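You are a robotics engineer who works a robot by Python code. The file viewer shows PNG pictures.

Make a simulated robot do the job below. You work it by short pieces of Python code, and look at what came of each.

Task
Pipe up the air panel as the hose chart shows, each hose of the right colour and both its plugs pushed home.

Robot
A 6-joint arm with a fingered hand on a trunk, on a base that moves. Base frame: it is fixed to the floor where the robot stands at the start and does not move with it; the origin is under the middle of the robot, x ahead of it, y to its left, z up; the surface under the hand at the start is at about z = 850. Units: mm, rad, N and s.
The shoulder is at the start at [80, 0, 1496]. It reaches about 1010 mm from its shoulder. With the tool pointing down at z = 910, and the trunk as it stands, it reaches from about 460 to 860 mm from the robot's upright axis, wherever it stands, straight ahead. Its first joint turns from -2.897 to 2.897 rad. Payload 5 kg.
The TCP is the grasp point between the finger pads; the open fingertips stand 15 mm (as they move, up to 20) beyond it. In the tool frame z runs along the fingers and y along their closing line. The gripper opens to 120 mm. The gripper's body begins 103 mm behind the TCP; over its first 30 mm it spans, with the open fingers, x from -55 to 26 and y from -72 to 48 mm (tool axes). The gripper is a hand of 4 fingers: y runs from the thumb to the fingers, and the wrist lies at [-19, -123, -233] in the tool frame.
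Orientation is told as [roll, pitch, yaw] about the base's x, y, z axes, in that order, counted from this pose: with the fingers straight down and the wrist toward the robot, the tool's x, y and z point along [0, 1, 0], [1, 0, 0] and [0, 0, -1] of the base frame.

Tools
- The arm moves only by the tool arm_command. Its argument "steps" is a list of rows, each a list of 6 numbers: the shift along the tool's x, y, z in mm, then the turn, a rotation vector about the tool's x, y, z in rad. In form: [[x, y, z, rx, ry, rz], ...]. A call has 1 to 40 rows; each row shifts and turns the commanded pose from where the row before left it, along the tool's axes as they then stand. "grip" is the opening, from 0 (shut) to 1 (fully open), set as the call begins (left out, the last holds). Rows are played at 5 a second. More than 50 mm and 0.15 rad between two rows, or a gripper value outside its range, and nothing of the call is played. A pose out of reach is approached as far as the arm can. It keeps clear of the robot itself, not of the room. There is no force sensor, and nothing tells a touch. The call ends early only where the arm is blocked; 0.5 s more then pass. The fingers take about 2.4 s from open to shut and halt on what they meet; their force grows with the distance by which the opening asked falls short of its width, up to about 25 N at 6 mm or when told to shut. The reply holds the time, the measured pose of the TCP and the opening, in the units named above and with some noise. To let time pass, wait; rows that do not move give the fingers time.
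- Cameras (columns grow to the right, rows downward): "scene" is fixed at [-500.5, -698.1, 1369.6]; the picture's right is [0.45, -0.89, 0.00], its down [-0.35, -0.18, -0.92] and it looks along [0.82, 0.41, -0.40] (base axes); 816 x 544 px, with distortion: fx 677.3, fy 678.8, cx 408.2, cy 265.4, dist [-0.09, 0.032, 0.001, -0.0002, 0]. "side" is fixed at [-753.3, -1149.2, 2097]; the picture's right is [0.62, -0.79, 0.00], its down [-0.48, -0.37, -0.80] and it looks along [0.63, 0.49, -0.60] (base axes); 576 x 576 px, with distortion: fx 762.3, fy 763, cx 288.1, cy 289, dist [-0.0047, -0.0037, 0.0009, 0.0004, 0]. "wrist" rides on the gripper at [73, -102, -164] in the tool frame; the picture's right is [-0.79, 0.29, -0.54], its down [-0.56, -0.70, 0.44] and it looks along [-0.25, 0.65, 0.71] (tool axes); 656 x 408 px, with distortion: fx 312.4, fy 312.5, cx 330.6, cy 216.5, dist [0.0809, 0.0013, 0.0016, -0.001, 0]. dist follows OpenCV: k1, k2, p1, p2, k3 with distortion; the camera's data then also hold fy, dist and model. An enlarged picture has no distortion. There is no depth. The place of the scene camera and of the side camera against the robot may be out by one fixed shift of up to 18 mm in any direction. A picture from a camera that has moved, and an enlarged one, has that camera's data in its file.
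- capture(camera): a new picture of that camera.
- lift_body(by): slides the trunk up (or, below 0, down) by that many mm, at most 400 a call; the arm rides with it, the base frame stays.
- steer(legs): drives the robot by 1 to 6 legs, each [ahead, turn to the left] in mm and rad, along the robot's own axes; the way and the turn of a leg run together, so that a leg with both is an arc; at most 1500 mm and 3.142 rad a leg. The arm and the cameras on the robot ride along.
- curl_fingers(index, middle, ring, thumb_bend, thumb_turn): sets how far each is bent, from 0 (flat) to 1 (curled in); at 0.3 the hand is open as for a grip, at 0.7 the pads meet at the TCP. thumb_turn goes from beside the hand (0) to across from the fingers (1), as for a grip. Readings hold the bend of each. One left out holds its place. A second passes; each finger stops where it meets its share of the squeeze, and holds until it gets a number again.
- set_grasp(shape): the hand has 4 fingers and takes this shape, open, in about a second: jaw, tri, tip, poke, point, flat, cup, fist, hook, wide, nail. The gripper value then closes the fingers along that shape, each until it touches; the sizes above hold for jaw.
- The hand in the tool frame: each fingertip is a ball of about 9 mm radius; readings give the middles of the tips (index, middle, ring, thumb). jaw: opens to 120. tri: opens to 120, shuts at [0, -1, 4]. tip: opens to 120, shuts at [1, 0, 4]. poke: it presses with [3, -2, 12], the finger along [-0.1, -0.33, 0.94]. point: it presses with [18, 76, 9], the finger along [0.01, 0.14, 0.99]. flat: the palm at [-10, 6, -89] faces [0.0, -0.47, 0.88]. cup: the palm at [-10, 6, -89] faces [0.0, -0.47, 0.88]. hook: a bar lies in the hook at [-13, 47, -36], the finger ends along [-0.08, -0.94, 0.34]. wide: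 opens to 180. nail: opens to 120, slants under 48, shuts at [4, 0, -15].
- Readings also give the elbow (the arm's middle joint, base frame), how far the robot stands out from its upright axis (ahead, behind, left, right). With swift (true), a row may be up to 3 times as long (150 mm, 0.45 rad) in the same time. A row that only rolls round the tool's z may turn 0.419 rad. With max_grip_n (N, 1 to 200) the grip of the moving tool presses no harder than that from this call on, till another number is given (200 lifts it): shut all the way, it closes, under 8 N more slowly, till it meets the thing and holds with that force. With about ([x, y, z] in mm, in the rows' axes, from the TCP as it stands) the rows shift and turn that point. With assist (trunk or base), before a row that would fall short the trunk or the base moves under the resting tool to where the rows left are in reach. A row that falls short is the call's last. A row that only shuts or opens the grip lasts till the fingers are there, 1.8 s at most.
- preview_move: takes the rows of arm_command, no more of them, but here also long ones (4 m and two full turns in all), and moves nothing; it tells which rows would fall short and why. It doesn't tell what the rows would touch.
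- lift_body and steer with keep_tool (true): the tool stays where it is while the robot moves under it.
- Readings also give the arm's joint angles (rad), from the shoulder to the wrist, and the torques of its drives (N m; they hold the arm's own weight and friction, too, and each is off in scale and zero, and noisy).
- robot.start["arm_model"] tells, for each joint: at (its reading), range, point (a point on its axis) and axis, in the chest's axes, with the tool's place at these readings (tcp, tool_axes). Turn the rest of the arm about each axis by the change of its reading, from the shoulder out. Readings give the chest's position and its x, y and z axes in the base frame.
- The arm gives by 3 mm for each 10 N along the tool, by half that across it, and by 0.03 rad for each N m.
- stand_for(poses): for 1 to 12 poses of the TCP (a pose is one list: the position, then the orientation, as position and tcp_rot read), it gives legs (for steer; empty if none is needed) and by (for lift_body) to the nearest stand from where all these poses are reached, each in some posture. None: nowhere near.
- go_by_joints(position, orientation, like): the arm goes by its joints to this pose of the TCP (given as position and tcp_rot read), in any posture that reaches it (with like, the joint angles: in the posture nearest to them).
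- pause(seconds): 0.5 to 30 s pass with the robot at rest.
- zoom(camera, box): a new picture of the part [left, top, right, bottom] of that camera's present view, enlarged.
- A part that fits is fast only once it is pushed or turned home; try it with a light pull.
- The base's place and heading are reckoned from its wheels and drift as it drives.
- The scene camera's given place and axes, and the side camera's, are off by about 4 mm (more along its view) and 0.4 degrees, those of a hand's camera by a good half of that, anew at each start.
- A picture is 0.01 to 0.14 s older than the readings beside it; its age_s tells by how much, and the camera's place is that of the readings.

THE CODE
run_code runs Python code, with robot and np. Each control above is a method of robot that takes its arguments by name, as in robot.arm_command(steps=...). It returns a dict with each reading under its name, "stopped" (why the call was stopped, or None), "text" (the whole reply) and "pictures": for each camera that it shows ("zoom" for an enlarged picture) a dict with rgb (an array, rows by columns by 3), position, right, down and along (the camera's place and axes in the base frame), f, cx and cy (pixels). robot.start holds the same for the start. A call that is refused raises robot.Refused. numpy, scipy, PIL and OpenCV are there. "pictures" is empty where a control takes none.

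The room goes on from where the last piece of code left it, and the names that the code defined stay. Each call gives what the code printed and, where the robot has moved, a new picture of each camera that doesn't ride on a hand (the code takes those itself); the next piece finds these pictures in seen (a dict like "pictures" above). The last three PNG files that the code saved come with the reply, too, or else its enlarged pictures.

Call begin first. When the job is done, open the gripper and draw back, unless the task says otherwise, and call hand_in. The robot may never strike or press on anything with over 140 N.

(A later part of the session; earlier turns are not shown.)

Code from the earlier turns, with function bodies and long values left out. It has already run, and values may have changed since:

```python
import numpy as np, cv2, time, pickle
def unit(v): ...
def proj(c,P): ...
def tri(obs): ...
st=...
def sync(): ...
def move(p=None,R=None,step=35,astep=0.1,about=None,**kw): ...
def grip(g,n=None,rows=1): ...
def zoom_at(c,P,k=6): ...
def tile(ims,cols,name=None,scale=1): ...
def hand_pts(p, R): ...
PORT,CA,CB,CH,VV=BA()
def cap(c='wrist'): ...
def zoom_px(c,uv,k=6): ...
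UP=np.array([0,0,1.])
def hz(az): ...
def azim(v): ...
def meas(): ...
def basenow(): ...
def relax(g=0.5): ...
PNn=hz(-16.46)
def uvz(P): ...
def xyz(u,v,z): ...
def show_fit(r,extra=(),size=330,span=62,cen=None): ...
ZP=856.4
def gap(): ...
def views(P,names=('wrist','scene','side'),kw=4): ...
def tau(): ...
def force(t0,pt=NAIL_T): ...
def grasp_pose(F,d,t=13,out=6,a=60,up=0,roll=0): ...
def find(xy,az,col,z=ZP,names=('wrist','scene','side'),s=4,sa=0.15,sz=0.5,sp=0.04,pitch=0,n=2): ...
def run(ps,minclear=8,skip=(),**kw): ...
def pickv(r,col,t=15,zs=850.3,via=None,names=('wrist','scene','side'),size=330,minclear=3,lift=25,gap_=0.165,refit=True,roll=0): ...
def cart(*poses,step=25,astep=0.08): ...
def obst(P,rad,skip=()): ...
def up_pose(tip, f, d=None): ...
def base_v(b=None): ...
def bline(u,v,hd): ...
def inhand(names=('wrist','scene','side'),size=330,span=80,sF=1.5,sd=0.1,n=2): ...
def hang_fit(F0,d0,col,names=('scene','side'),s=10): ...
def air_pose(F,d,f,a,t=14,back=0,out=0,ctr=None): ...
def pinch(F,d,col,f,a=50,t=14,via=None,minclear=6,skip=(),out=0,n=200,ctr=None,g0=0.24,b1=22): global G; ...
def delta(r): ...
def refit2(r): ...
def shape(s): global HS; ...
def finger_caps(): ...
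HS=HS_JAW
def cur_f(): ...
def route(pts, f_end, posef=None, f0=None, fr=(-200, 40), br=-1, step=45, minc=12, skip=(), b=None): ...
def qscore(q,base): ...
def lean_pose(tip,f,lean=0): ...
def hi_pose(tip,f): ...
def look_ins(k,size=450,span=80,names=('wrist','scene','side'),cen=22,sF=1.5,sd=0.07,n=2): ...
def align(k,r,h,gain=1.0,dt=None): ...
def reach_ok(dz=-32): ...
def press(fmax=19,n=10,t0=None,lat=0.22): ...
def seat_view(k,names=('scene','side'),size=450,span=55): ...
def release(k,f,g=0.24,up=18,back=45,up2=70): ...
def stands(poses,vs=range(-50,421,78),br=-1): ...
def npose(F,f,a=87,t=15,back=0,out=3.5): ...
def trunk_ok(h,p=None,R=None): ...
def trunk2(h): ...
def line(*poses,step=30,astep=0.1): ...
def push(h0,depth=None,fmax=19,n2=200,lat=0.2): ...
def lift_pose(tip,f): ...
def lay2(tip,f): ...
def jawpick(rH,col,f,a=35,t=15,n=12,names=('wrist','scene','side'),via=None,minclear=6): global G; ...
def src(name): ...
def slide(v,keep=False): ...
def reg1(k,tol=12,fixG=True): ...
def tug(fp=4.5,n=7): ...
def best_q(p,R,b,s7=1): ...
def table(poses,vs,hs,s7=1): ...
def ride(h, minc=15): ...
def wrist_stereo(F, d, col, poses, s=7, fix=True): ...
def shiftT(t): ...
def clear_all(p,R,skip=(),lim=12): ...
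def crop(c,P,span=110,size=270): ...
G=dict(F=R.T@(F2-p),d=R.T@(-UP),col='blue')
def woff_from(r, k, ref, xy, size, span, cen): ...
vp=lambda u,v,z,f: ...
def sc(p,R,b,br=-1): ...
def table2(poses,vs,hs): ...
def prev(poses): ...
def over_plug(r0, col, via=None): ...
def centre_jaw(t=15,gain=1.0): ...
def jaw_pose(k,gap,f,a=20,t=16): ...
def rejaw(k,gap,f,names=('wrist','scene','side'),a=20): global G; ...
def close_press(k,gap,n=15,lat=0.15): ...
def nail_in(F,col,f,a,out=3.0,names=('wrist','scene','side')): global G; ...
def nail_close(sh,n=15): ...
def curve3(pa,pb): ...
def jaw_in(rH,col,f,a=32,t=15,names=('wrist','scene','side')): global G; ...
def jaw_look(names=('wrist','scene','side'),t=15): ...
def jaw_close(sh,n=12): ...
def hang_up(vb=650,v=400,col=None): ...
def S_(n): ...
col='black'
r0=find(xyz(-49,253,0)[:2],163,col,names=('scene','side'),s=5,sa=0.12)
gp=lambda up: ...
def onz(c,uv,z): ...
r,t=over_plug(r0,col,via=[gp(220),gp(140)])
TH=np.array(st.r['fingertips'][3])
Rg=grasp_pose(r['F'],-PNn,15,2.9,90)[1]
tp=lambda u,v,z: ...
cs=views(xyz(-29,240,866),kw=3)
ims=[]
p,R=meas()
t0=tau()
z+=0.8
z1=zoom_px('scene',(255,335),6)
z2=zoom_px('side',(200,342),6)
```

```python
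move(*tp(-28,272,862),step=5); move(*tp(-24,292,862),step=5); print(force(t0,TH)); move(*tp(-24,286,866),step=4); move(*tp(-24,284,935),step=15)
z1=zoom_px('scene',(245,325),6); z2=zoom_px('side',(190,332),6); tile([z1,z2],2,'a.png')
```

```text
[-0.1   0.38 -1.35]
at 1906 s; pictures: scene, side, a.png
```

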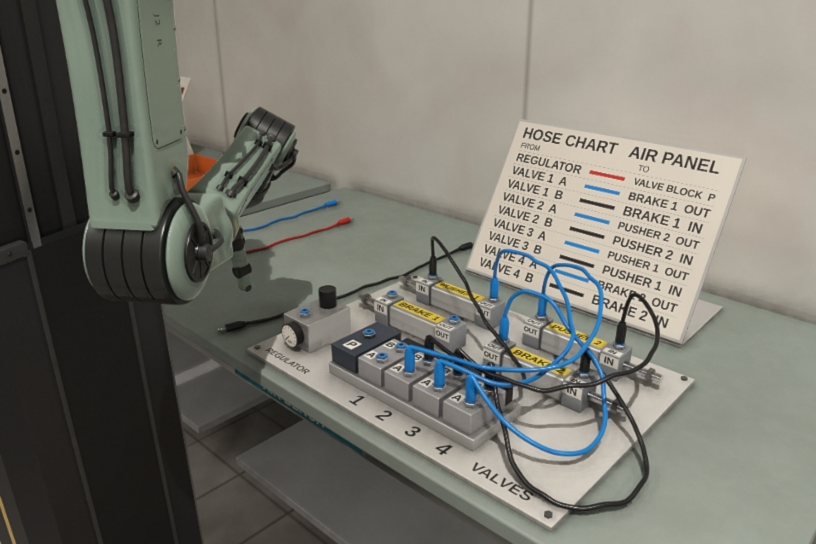

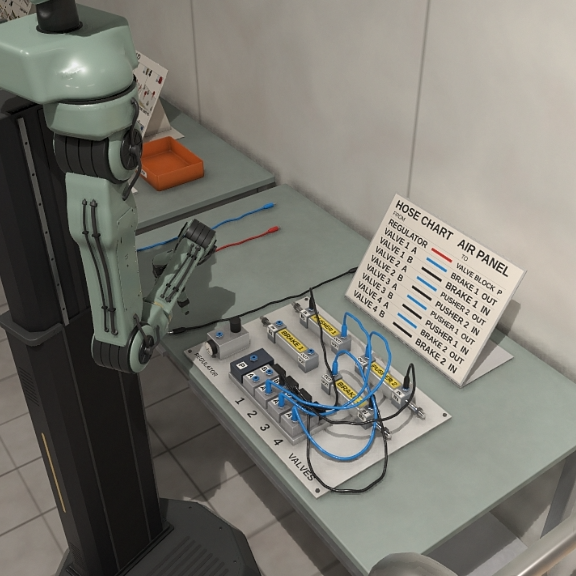

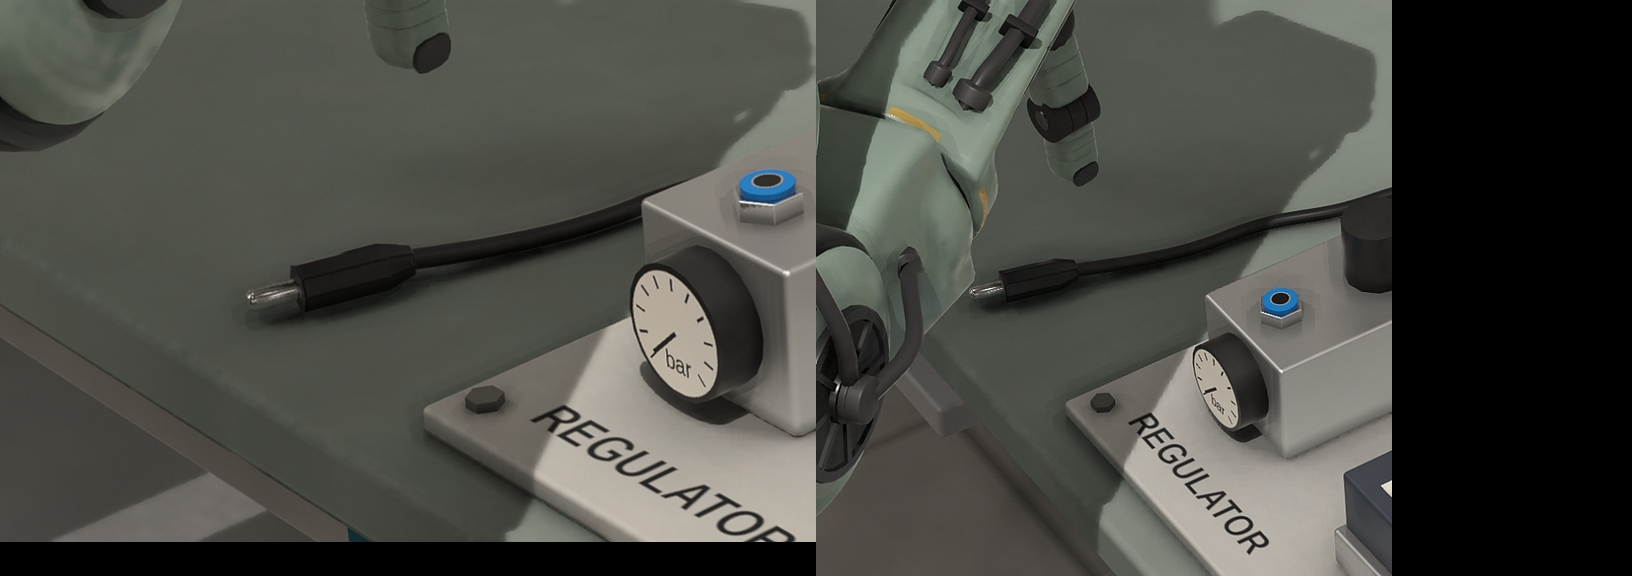

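```python
Pf=onz(z1,(302,288),ZP); Ptl=onz(z1,(412,259),ZP); print(uvz(Pf),uvz(Ptl),azim(Pf-Ptl))
r0=find(Pf[:2],azim(Pf-Ptl),col,names=('scene','side'),s=3,sa=0.1); print(uvz(r0['F']))
gp=lambda up:grasp_pose(r0['F'],hz(azim(r0['d'])),15,2.9,90,up=up)
print(clear_all(*gp(0),lim=8), sc(*gp(0),basenow()))
grip(0.165,n=200,rows=9)
r,t=over_plug(r0,col,via=[]); tile(show_fit(r,size=400,span=140)+show_fit(r0,size=400,span=100),3,'a.png')
```

```text
[-43.65 312.7  856.4 ] [-13.49 304.88 856.4 ] 149.0020813506359
found [234.3  -10.05 857.1 ] az 148.2 pitch 0.1 [(143, 173), (149, 166)]
[-44.38 311.92 857.1 ]
[('table', 0, -0.2)] 0.4
{'ok': True, 'n': 4, 'q': array([-1.87, -0.29,  0.  ,  1.97,  0.44, -1.21, -0.79]), 'jump': 0.06, 'clear': (65.9, 'box2', 3, 3), 'score': 0.36}
found [234.2  -11.05 856.33] az 147.6 pitch -0.4 [(122, 170)]
drift [0.1  0.99 0.  ]
at 1911 s; pictures: scene, side, a.png
```

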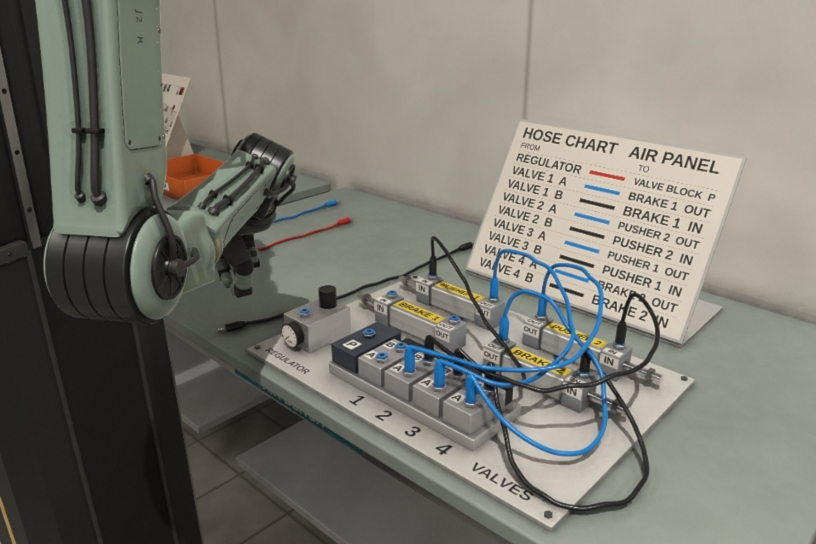

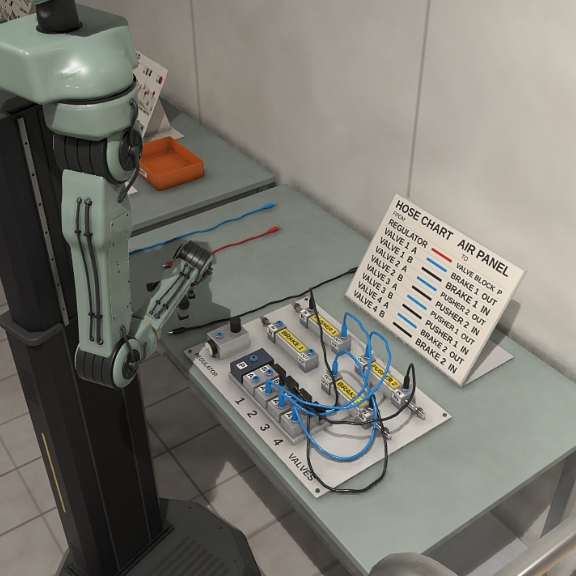

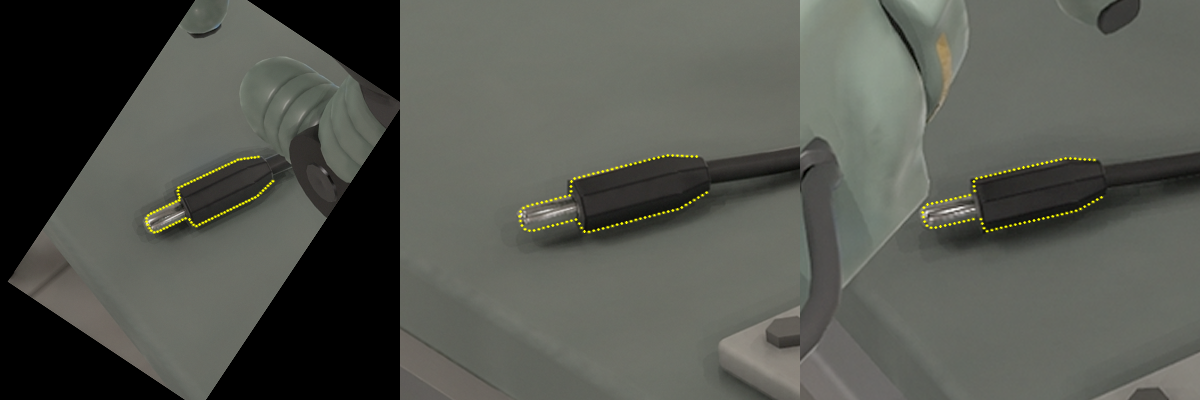

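```python
shiftT(t); r['F']+=t
ims=pickv(r,col,via=[],names=('wrist',)); tile(ims,3,'a.png')
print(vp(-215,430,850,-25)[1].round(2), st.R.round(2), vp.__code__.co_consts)
for pose in [(-70,370,885,-32),(-130,400,885,-32),(-215,430,850,-32)]:
    print(pose); table2([vp(*pose)],[120,200,280,370],[1500,1550])
```

```text
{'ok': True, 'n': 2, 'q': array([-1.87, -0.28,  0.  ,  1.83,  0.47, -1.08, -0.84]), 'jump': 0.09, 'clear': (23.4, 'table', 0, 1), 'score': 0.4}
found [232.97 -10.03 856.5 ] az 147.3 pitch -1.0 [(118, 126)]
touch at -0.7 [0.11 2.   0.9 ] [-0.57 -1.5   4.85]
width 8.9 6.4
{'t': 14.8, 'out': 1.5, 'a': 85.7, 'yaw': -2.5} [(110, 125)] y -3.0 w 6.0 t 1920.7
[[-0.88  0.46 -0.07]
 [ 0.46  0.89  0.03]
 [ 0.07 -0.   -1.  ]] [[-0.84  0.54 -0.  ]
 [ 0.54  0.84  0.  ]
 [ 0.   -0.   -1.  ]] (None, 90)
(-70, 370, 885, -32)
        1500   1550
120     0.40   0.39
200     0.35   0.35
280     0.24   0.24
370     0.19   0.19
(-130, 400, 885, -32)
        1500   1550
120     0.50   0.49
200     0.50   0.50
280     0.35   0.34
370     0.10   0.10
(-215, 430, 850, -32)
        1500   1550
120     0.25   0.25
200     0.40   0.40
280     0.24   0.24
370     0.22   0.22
at 1921 s; pictures: scene, side, a.png
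```

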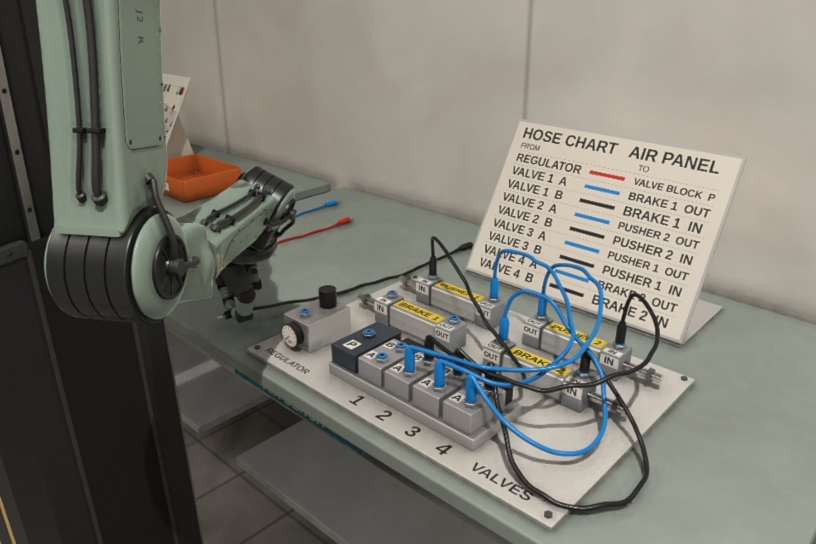

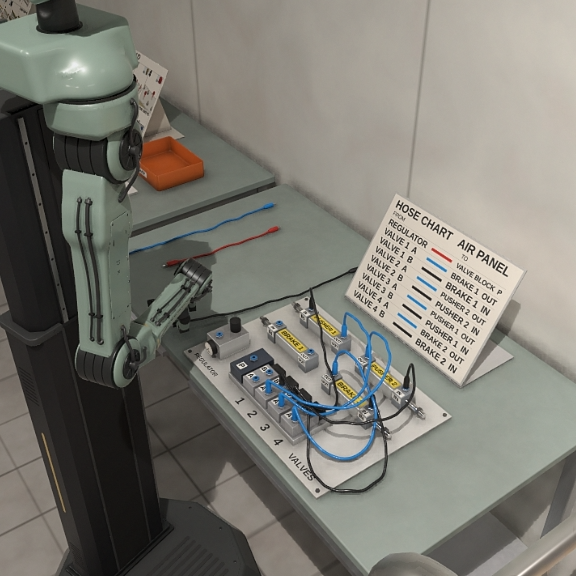

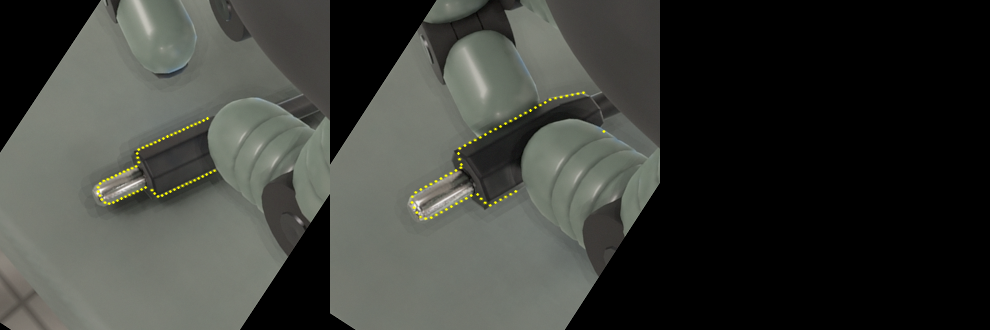

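```python
run(cart(vp(-55,370,890,-30),vp(-60,410,890,-30)),5)
slide(365,keep=True); sync(); print(base_v(),uvz(st.p))
run(cart(vp(-130,420,885,-30),vp(-215,430,850,-28)),3)
print(st.r['gripper_width'])
```

```text
{'ok': True, 'n': 5, 'q': array([-2.09, -0.12,  0.  ,  1.7 ,  0.4 , -1.07, -0.58]), 'jump': 0.06, 'clear': (26.2, 'table', 0, 0), 'score': 0.31}
[-54.0, 126.2, -1.672] None 
367.99771846600476 [-28.46 406.26 875.3 ]
{'ok': True, 'n': 7, 'q': array([-1.36, -0.52,  0.  ,  1.88,  0.66, -1.28, -1.42]), 'jump': 0.06, 'clear': (27.6, 'table', 0, 2), 'score': 0.16}
5.8
at 1930 s; pictures: scene, side
```

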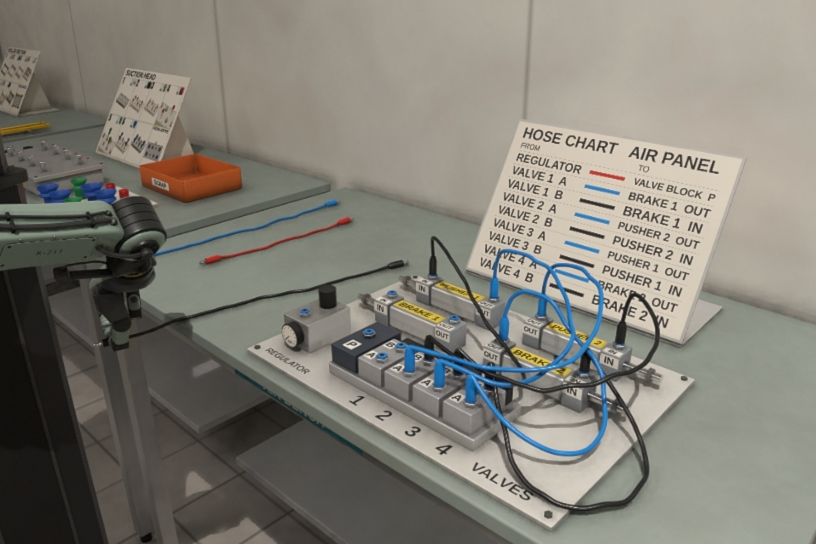

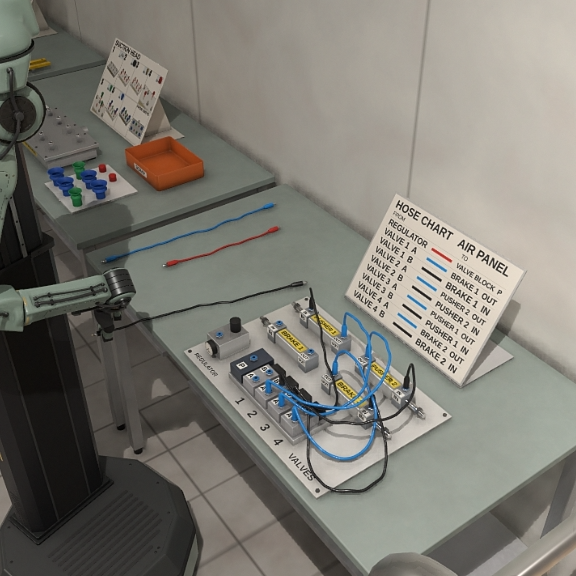

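```python
grip(0.25,n=200,rows=6); move(st.p+[0,0,70],step=20); shape('jaw'); grip(0.24)
rH=hang_fit(xyz(-168,420,762),unit(-UP*0.8-0.58*PNn),col,s=10); tile(show_fit(rH,size=450,span=160),2,'a.png')
```

```text
[151.21 134.78 757.36] [-165.1   427.28  757.36] [-0.51  0.36 -0.78] [(154, 179), (129, 152)]
at 1937 s; pictures: scene, side, a.png
```

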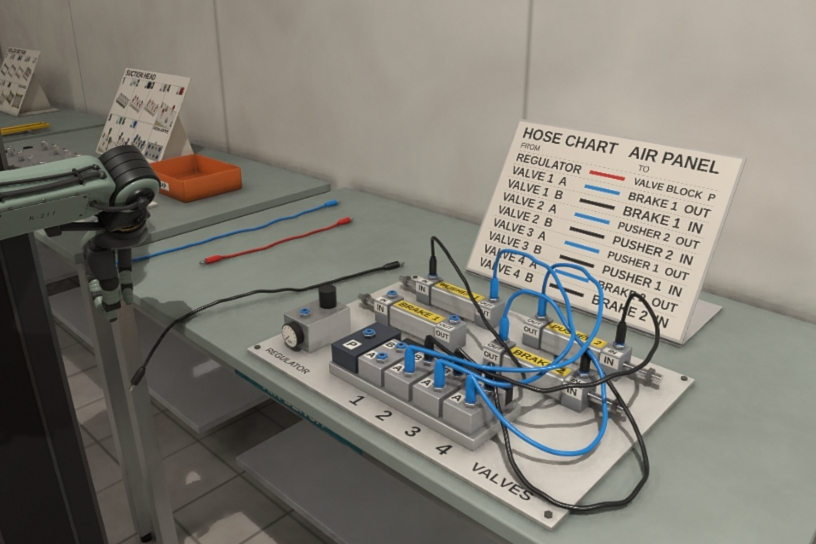

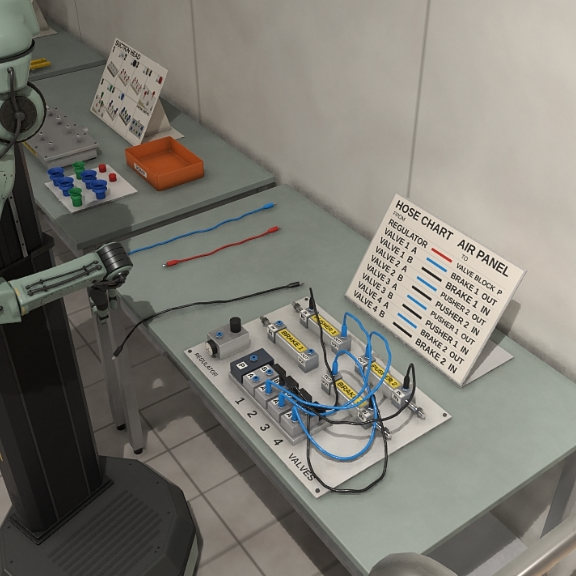

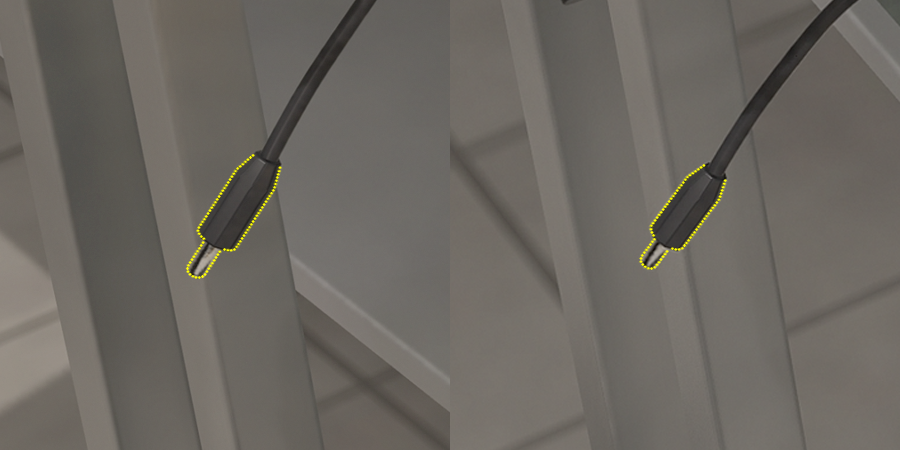

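```python
fJ=-33
print([sc(*air_pose(rH['F'],rH['d'],fJ,32,15,b,0,np.array([-1.8,0,4.5])),basenow()) for b in (0,45,95)])
ims=jaw_in(rH,col,fJ,a=32); tile(ims,3,'a.png')
```

```text
[0.16, 0.16, 0.15]
{'ok': True, 'n': 4, 'q': array([-1.28, -0.43,  0.  ,  1.76,  0.7 , -1.31, -1.45]), 'jump': 0.11, 'clear': (5.3, 'table', 21, 3), 'score': 0.16}
Traceback (most recent call last):
  File "code335", line 3, in <module>
    ims=jaw_in(rH,col,fJ,a=32); tile(ims,3,'a.png')
MoveErr: path refused
at 1937 s; pictures: none, as the robot has not moved
```

```python
S_('clear_of'); S_('shape'); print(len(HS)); 
ap=lambda f,b,a=32:air_pose(rH['F'],rH['d'],f,a,15,b,0,np.array([-1.8,0,4.5]))
for f in (-40,-33,-25,-17):
  for b in (0,22,45):
    p,R=ap(f,b); P=hand_pts(p,R); d=obst(P,HS[:,3])[0][0]; i=int(d.argmin()); print(f,b,i,HS[i],uvz(P[i]).round(),d[i].round(1),sc(p,R,basenow()))
```

```text
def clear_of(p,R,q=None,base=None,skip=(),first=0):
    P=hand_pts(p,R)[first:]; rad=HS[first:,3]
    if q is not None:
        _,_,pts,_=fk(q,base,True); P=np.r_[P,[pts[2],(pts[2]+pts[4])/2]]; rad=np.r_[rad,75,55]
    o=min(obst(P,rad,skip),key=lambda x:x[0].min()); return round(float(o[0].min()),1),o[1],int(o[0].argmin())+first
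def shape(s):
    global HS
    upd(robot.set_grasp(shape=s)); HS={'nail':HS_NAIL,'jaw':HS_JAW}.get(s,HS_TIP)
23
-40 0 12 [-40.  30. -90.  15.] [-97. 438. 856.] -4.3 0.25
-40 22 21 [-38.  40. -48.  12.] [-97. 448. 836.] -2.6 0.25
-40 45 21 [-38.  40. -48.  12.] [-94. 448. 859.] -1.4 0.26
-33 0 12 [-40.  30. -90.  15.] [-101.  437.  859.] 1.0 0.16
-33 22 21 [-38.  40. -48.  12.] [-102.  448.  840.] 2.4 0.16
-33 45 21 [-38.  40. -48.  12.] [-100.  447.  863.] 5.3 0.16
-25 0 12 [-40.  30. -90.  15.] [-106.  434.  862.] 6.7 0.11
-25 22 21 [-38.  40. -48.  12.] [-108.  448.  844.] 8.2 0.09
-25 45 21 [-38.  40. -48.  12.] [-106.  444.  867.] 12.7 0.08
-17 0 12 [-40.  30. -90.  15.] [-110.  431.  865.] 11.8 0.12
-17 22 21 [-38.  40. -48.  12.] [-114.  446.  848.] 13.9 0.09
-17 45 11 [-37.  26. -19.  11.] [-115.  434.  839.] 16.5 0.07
at 1937 s; pictures: none, as the robot has not moved
```

```python
fJ=-26
for b in (0,22,45):
    p,R=ap(fJ,b,35); print(clear_all(p,R,lim=30),sc(p,R,basenow()))
ims=jaw_in(rH,col,fJ,a=35); tile(ims,3,'a.png')
```

```text
[('table', 12, 11.3)] 0.11
[('table', 21, 11.2)] 0.09
[('table', 11, 15.7)] 0.08
{'ok': True, 'n': 5, 'q': array([-1.17, -0.42,  0.  ,  1.72,  0.78, -1.4 , -1.71]), 'jump': 0.15, 'clear': (15.7, 'table', 11, 4), 'score': 0.05}
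shift [-0.17 -0.18  0.03] [(122, 130)]
drift [ 0.01  0.23 -0.  ]
G [ 6.05 -0.28 17.42] a 33.0 yaw 2.6 [(127, 130), (55, 83), (45, 67)] w 31.6
centre [-2.12 -0.97  4.86]
at 1940 s; pictures: scene, side, a.png
```

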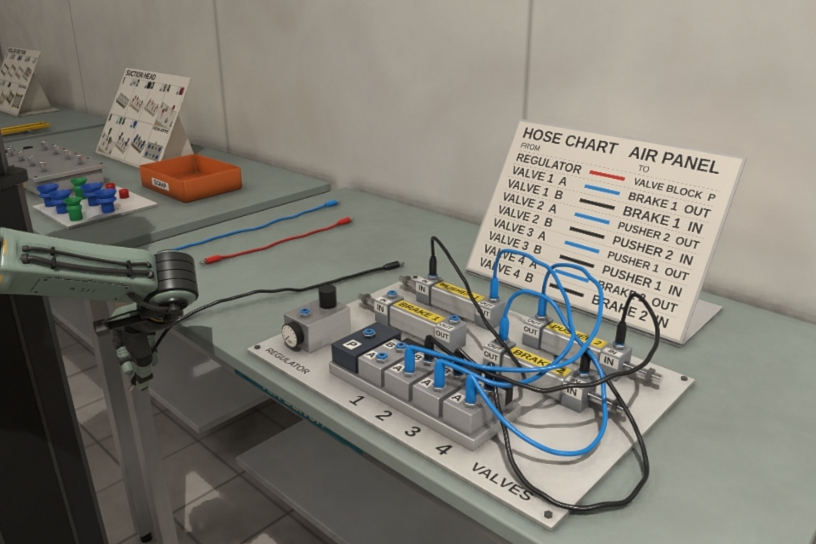

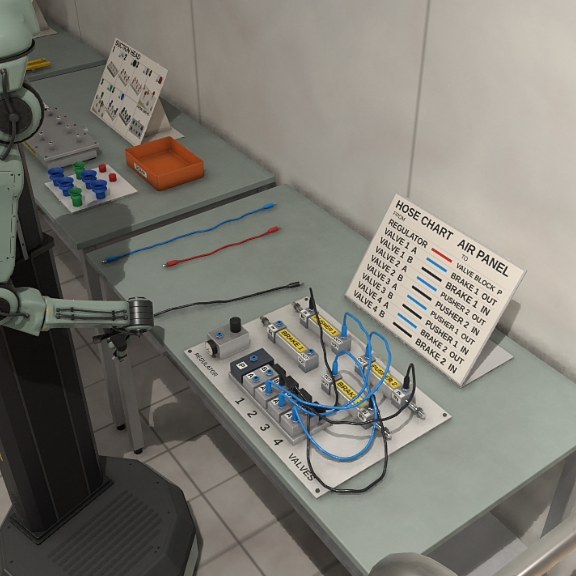

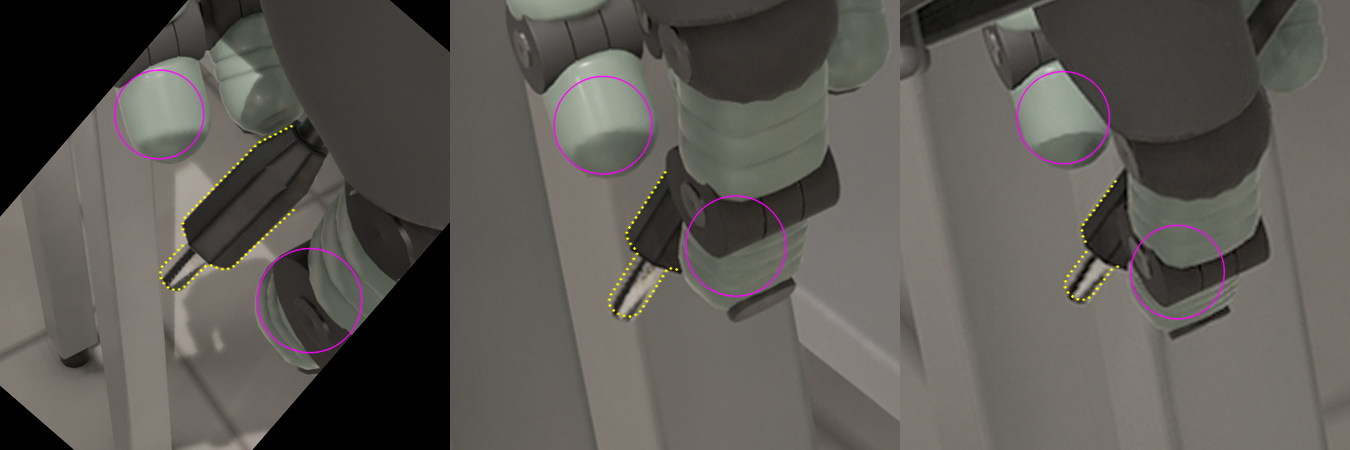

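```python
ims=jaw_close([-0.3,-1.2,0.3]); print(G['F'],G['d']); tile(ims,3,'a.png')
```

```text
2.4 [[8.1, 9.9, 3.9], [-15.0, 7.1, 4.9], [-36.0, 2.9, 0.0], [-0.4, -12.5, 3.4]]
G [ 4.98 -1.7  16.7 ] a 28.5 yaw -0.3 [(44, 73), (63, 78), (31, 53)] w 2.4
[ 4.98 -1.7  16.7 ] [ 0.48 -0.01  0.88]
at 1945 s; pictures: scene, side, a.png
```

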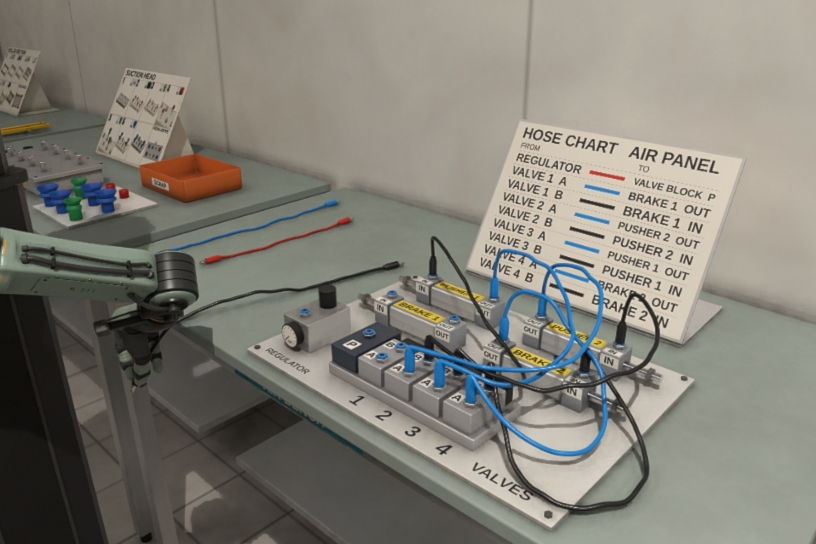

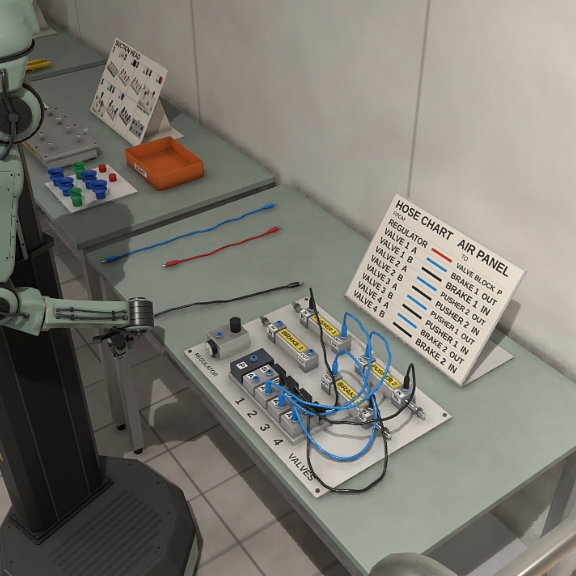

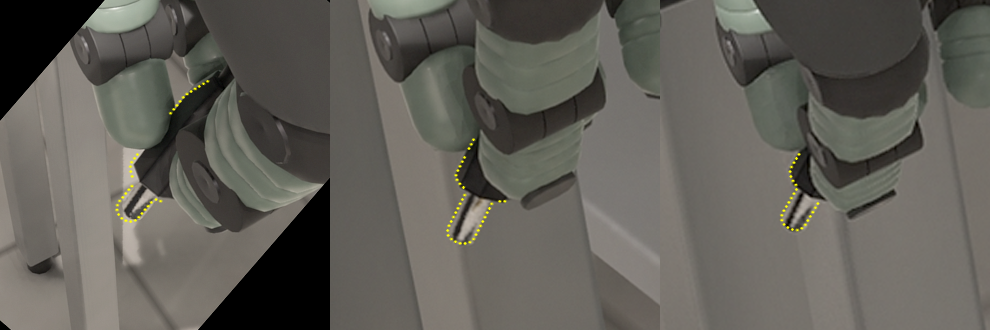

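```python
run(line((st.p+[0,0,165]-8*PNn,st.R)),3); trunk2(1556)
S_('trunk'); S_('trunk2')
import re
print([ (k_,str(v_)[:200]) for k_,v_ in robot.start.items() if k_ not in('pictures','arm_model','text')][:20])
for v_,z_ in ((120,665),(200,680),(260,700)):
    F_=xyz(-115,v_,z_); print('plug',v_,z_)
    for f_ in (-50,-65):
        print(f_); table2([npose(F_,f_,85,15,70),npose(F_,f_,85,15,0)],[650,720,790],[920,970,1020,1070])
```

```text
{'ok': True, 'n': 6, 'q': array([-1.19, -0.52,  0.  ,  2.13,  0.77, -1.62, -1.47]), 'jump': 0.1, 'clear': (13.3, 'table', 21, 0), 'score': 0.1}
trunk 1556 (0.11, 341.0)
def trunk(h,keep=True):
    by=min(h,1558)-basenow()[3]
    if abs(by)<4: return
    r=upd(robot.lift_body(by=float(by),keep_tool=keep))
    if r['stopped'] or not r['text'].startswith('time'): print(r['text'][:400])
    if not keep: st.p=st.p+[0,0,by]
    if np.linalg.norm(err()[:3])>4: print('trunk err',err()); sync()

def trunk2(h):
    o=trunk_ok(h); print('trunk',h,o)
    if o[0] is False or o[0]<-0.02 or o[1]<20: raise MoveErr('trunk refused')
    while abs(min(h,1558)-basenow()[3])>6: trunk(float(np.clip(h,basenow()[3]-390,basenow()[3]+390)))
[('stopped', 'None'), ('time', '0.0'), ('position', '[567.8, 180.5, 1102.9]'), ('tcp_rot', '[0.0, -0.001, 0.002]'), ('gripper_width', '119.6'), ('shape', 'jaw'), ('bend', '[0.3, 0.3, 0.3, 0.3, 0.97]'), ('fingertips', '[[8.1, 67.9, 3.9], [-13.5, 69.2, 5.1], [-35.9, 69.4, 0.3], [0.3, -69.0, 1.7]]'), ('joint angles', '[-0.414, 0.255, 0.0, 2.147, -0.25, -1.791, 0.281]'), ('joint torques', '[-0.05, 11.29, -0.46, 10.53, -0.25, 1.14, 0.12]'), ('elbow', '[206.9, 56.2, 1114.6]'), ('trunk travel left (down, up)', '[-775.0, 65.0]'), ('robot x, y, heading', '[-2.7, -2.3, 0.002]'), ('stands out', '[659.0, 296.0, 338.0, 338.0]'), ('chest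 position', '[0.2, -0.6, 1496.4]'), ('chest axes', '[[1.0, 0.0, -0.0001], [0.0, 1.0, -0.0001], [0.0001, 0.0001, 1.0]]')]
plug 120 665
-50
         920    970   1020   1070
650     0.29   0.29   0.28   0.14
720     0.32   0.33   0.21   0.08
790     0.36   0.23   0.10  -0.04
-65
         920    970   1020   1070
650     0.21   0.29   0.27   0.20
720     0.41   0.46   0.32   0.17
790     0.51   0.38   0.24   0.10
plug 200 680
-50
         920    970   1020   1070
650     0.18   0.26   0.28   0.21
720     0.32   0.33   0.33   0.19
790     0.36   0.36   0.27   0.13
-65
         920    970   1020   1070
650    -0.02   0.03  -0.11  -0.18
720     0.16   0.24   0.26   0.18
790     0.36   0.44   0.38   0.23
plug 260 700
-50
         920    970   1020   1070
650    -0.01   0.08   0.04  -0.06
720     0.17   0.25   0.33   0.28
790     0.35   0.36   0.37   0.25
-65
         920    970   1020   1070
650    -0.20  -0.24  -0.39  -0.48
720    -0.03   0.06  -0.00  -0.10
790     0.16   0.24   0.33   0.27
at 1948 s; pictures: scene, side
```

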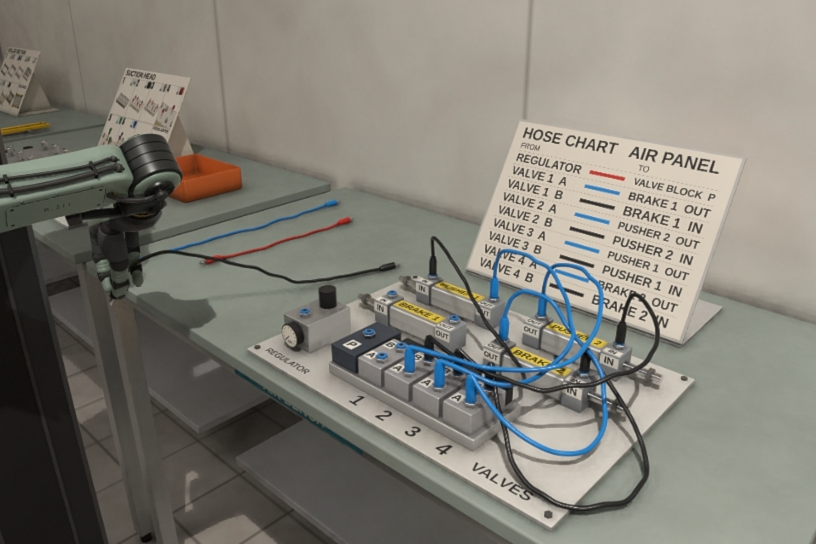

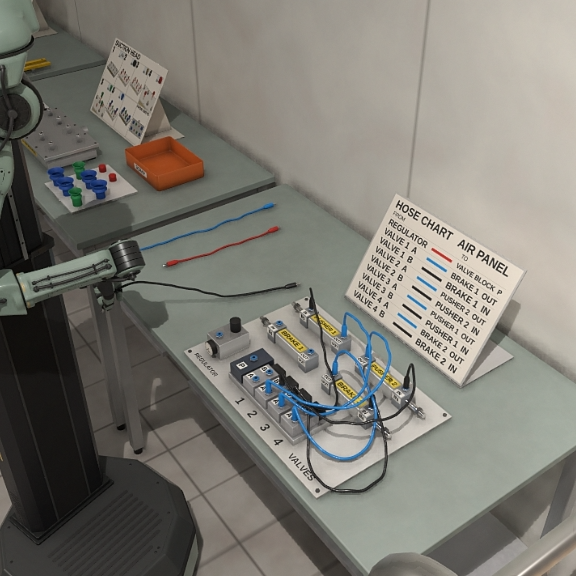

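```python
ims=hang_up(660,420); tile(ims,1,'a.png')
```

```text
(0.29, 80, -48, -12)
{'ok': True, 'n': 12, 'q': array([-1.46, -0.12,  0.  ,  2.13,  0.32, -1.39, -0.91]), 'jump': 0.07, 'clear': (94.5, 'table', 10, 0), 'score': 0.1}
[-24.4, 430.5, -1.672] None 
route f [-50, -60, -70, -80, -90, -100, -100, -100, -100, -100, -100] min 0.25
{'ok': True, 'n': 26, 'q': array([-1.27,  0.52,  0.  ,  2.18, -0.61, -1.66, -0.91]), 'jump': 0.09, 'clear': (173.4, 'table', 0, 0), 'score': 0.31}
[ 3.66 -1.84 16.81] [ 0.38 -0.06  0.92] [(66, 66)] [[7.6, 9.9, 5.1], [-13.2, 8.2, 4.7], [-36.0, 2.9, 0.0], [-0.4, -12.5, 3.4]]
at 1968 s; pictures: scene, side, a.png
```

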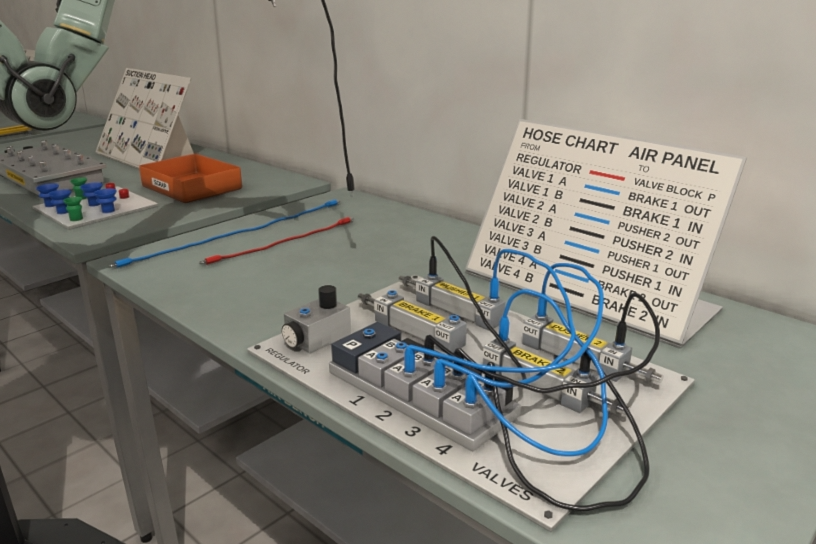

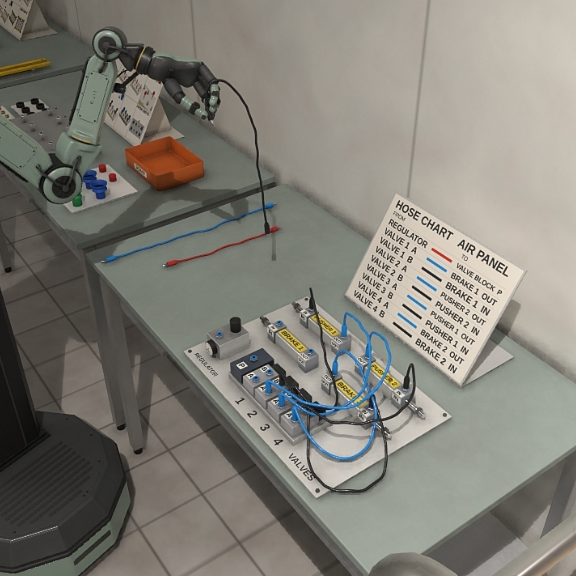

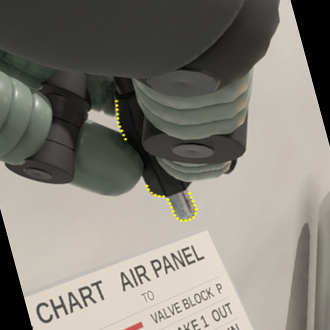

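```python
ps=route([xyz(60,290,1340),xyz(-40,230,1340),xyz(-90,205,1335)],-160,hi_pose); run(ps); robot.pause(seconds=2.0)
k='B1IN'
table2([up_pose(PORT[k]+[0,0,-14],-160),up_pose(PORT[k]+[0,0,60],-160)],[480,540,600,660],[1450,1500,1556])
for f in (-175,-160,-145,-130): print(f,clear_all(*up_pose(PORT[k]+[0,0,-14],f),skip=(k,),lim=25))
```

```text
route f [-100, -110, -110, -120, -120, -130, -130, -140, -160] min 0.10
{'ok': True, 'n': 18, 'q': array([-0.93,  0.54,  0.  ,  2.1 , -1.19, -1.88, -0.67]), 'jump': 0.07, 'clear': (291.3, 'chart', 7, 0), 'score': 0.1}
        1450   1500   1556
480     0.14   0.38   0.49
540     0.23   0.48   0.54
600     0.36   0.55   0.25
660     0.46   0.20  -9.00
-175 [('box6', 0, 6.4), ('box7', 0, 23.7)]
-160 [('box6', 0, 6.7), ('box7', 0, 23.2)]
-145 [('box6', 0, 7.2), ('box7', 0, 22.9)]
-130 [('box6', 0, 7.3), ('box7', 0, 22.8)]
at 1977 s; pictures: scene, side
```

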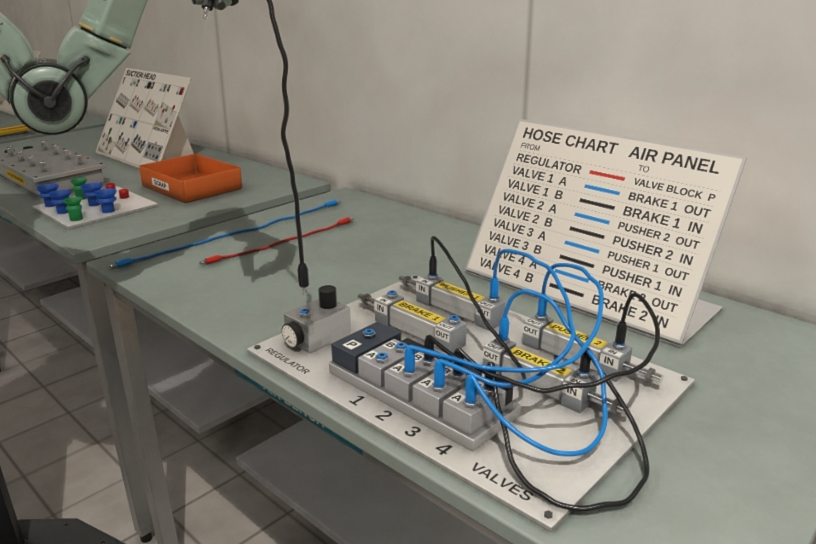

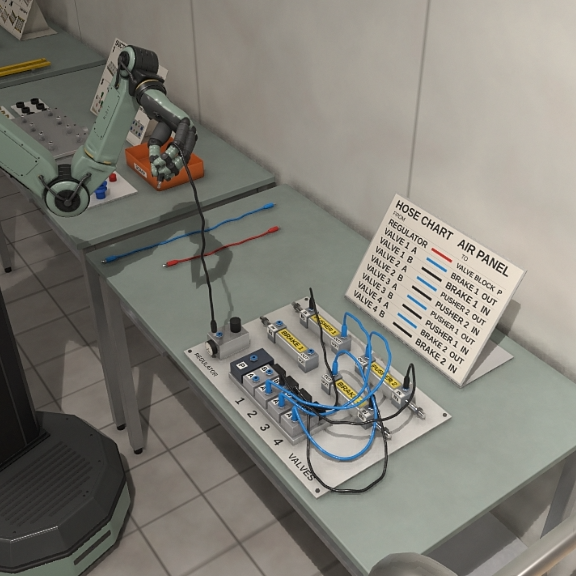

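```python
cs_=cap('scene'); cd_=cap('side')
P,res=tri([(cs_,(303,274)),(cd_,(214,325))]); print(uvz(P),res, uvz(st.p))
```

```text
[ -34.78  112.97 1009.23] [0.18 0.18] [ -76.7   214.53 1361.37]
at 1981 s; pictures: none, as the robot has not moved
```

```python
ps=route([xyz(-135,205,1310),xyz(-165,205,1270)],-160,hi_pose); run(ps); robot.pause(seconds=1.5)
cs_=cap('scene'); cd_=cap('side')
```

```text
route f [-160, -150, -150, -150, -160] min 0.15
{'ok': True, 'n': 8, 'q': array([-0.86,  0.29,  0.  ,  2.27, -1.11, -1.82, -0.61]), 'jump': 0.1, 'clear': (298.5, 'table', 23, 3), 'score': 0.12}
at 1989 s; pictures: scene, side
```

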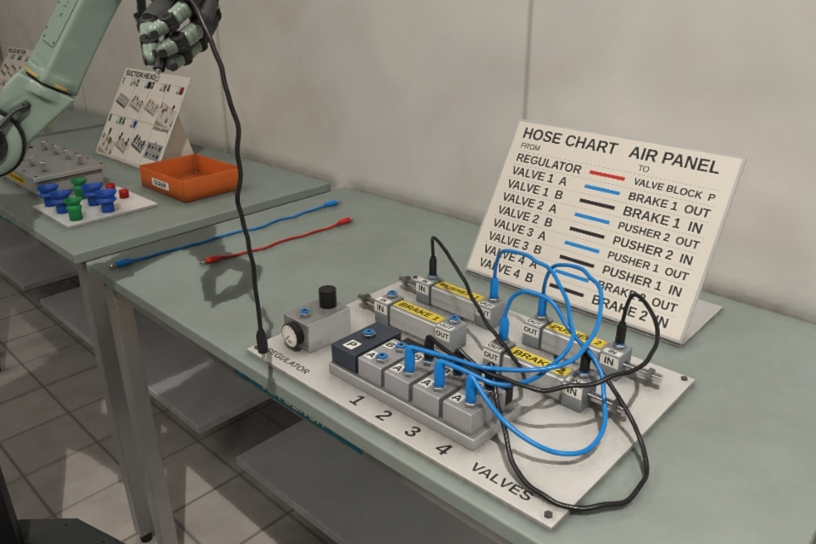

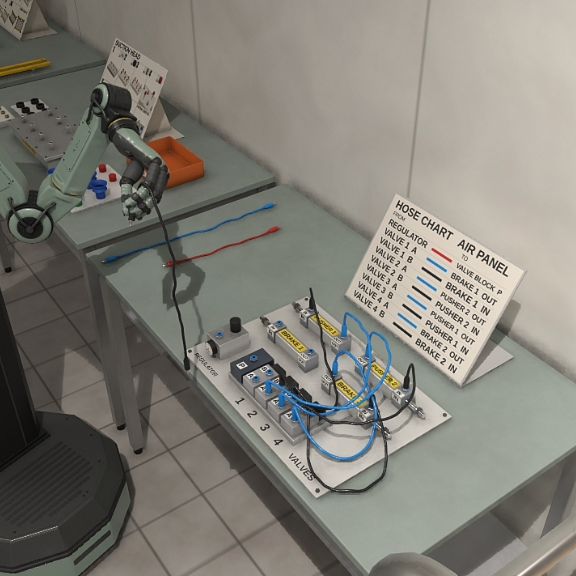

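```python
P,res=tri([(cs_,(262,342)),(cd_,(186,363))]); print(uvz(P),res, uvz(st.p))
z1=zoom_at('scene',st.p+[0,0,40],3); z2=zoom_at('side',st.p+[0,0,30],5); tile([z1,z2],2,'a.png')
```

```text
[-115.13  106.74  940.91] [1.08 1.08] [-148.51  214.65 1295.65]
at 1992 s; pictures: a.png
```

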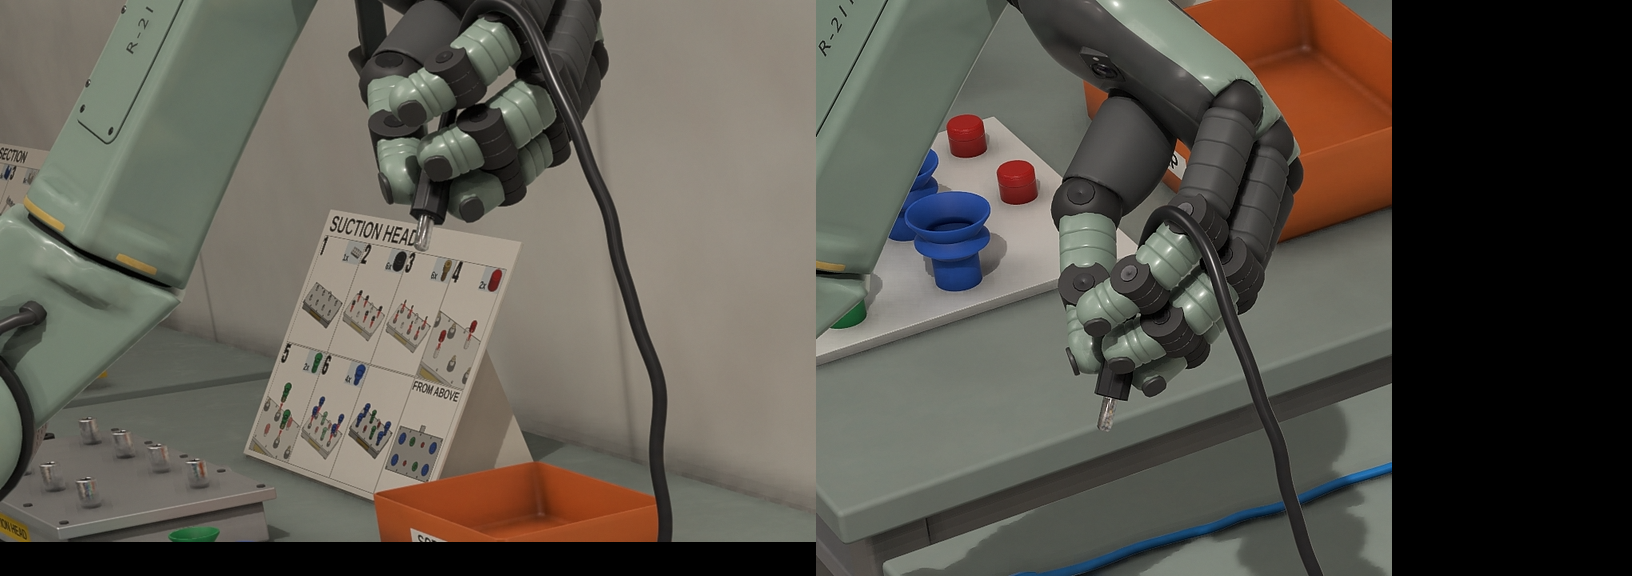

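```python
run(route([xyz(-170,210,1200),xyz(-165,210,1110)],-160,hi_pose)); robot.pause(seconds=0.7)
run(route([xyz(-60,185,1100),xyz(40,160,1080)],-160,hi_pose))
```

```text
route f [-160, -160, -160, -160, -160, -160] min 0.17
{'ok': True, 'n': 10, 'q': array([-0.71,  0.04,  0.  ,  2.21, -0.74, -1.65, -0.19]), 'jump': 0.05, 'clear': (245.1, 'box3', 0, 9), 'score': 0.16}
route f [-160, -160, -160, -160, -160, -160, -160] min 0.25
{'ok': True, 'n': 12, 'q': array([-0.82,  0.46,  0.  ,  1.53, -0.75, -1.52,  0.09]), 'jump': 0.07, 'clear': (152.6, 'box4', 0, 11), 'score': 0.33}
at 1998 s; pictures: scene, side
```

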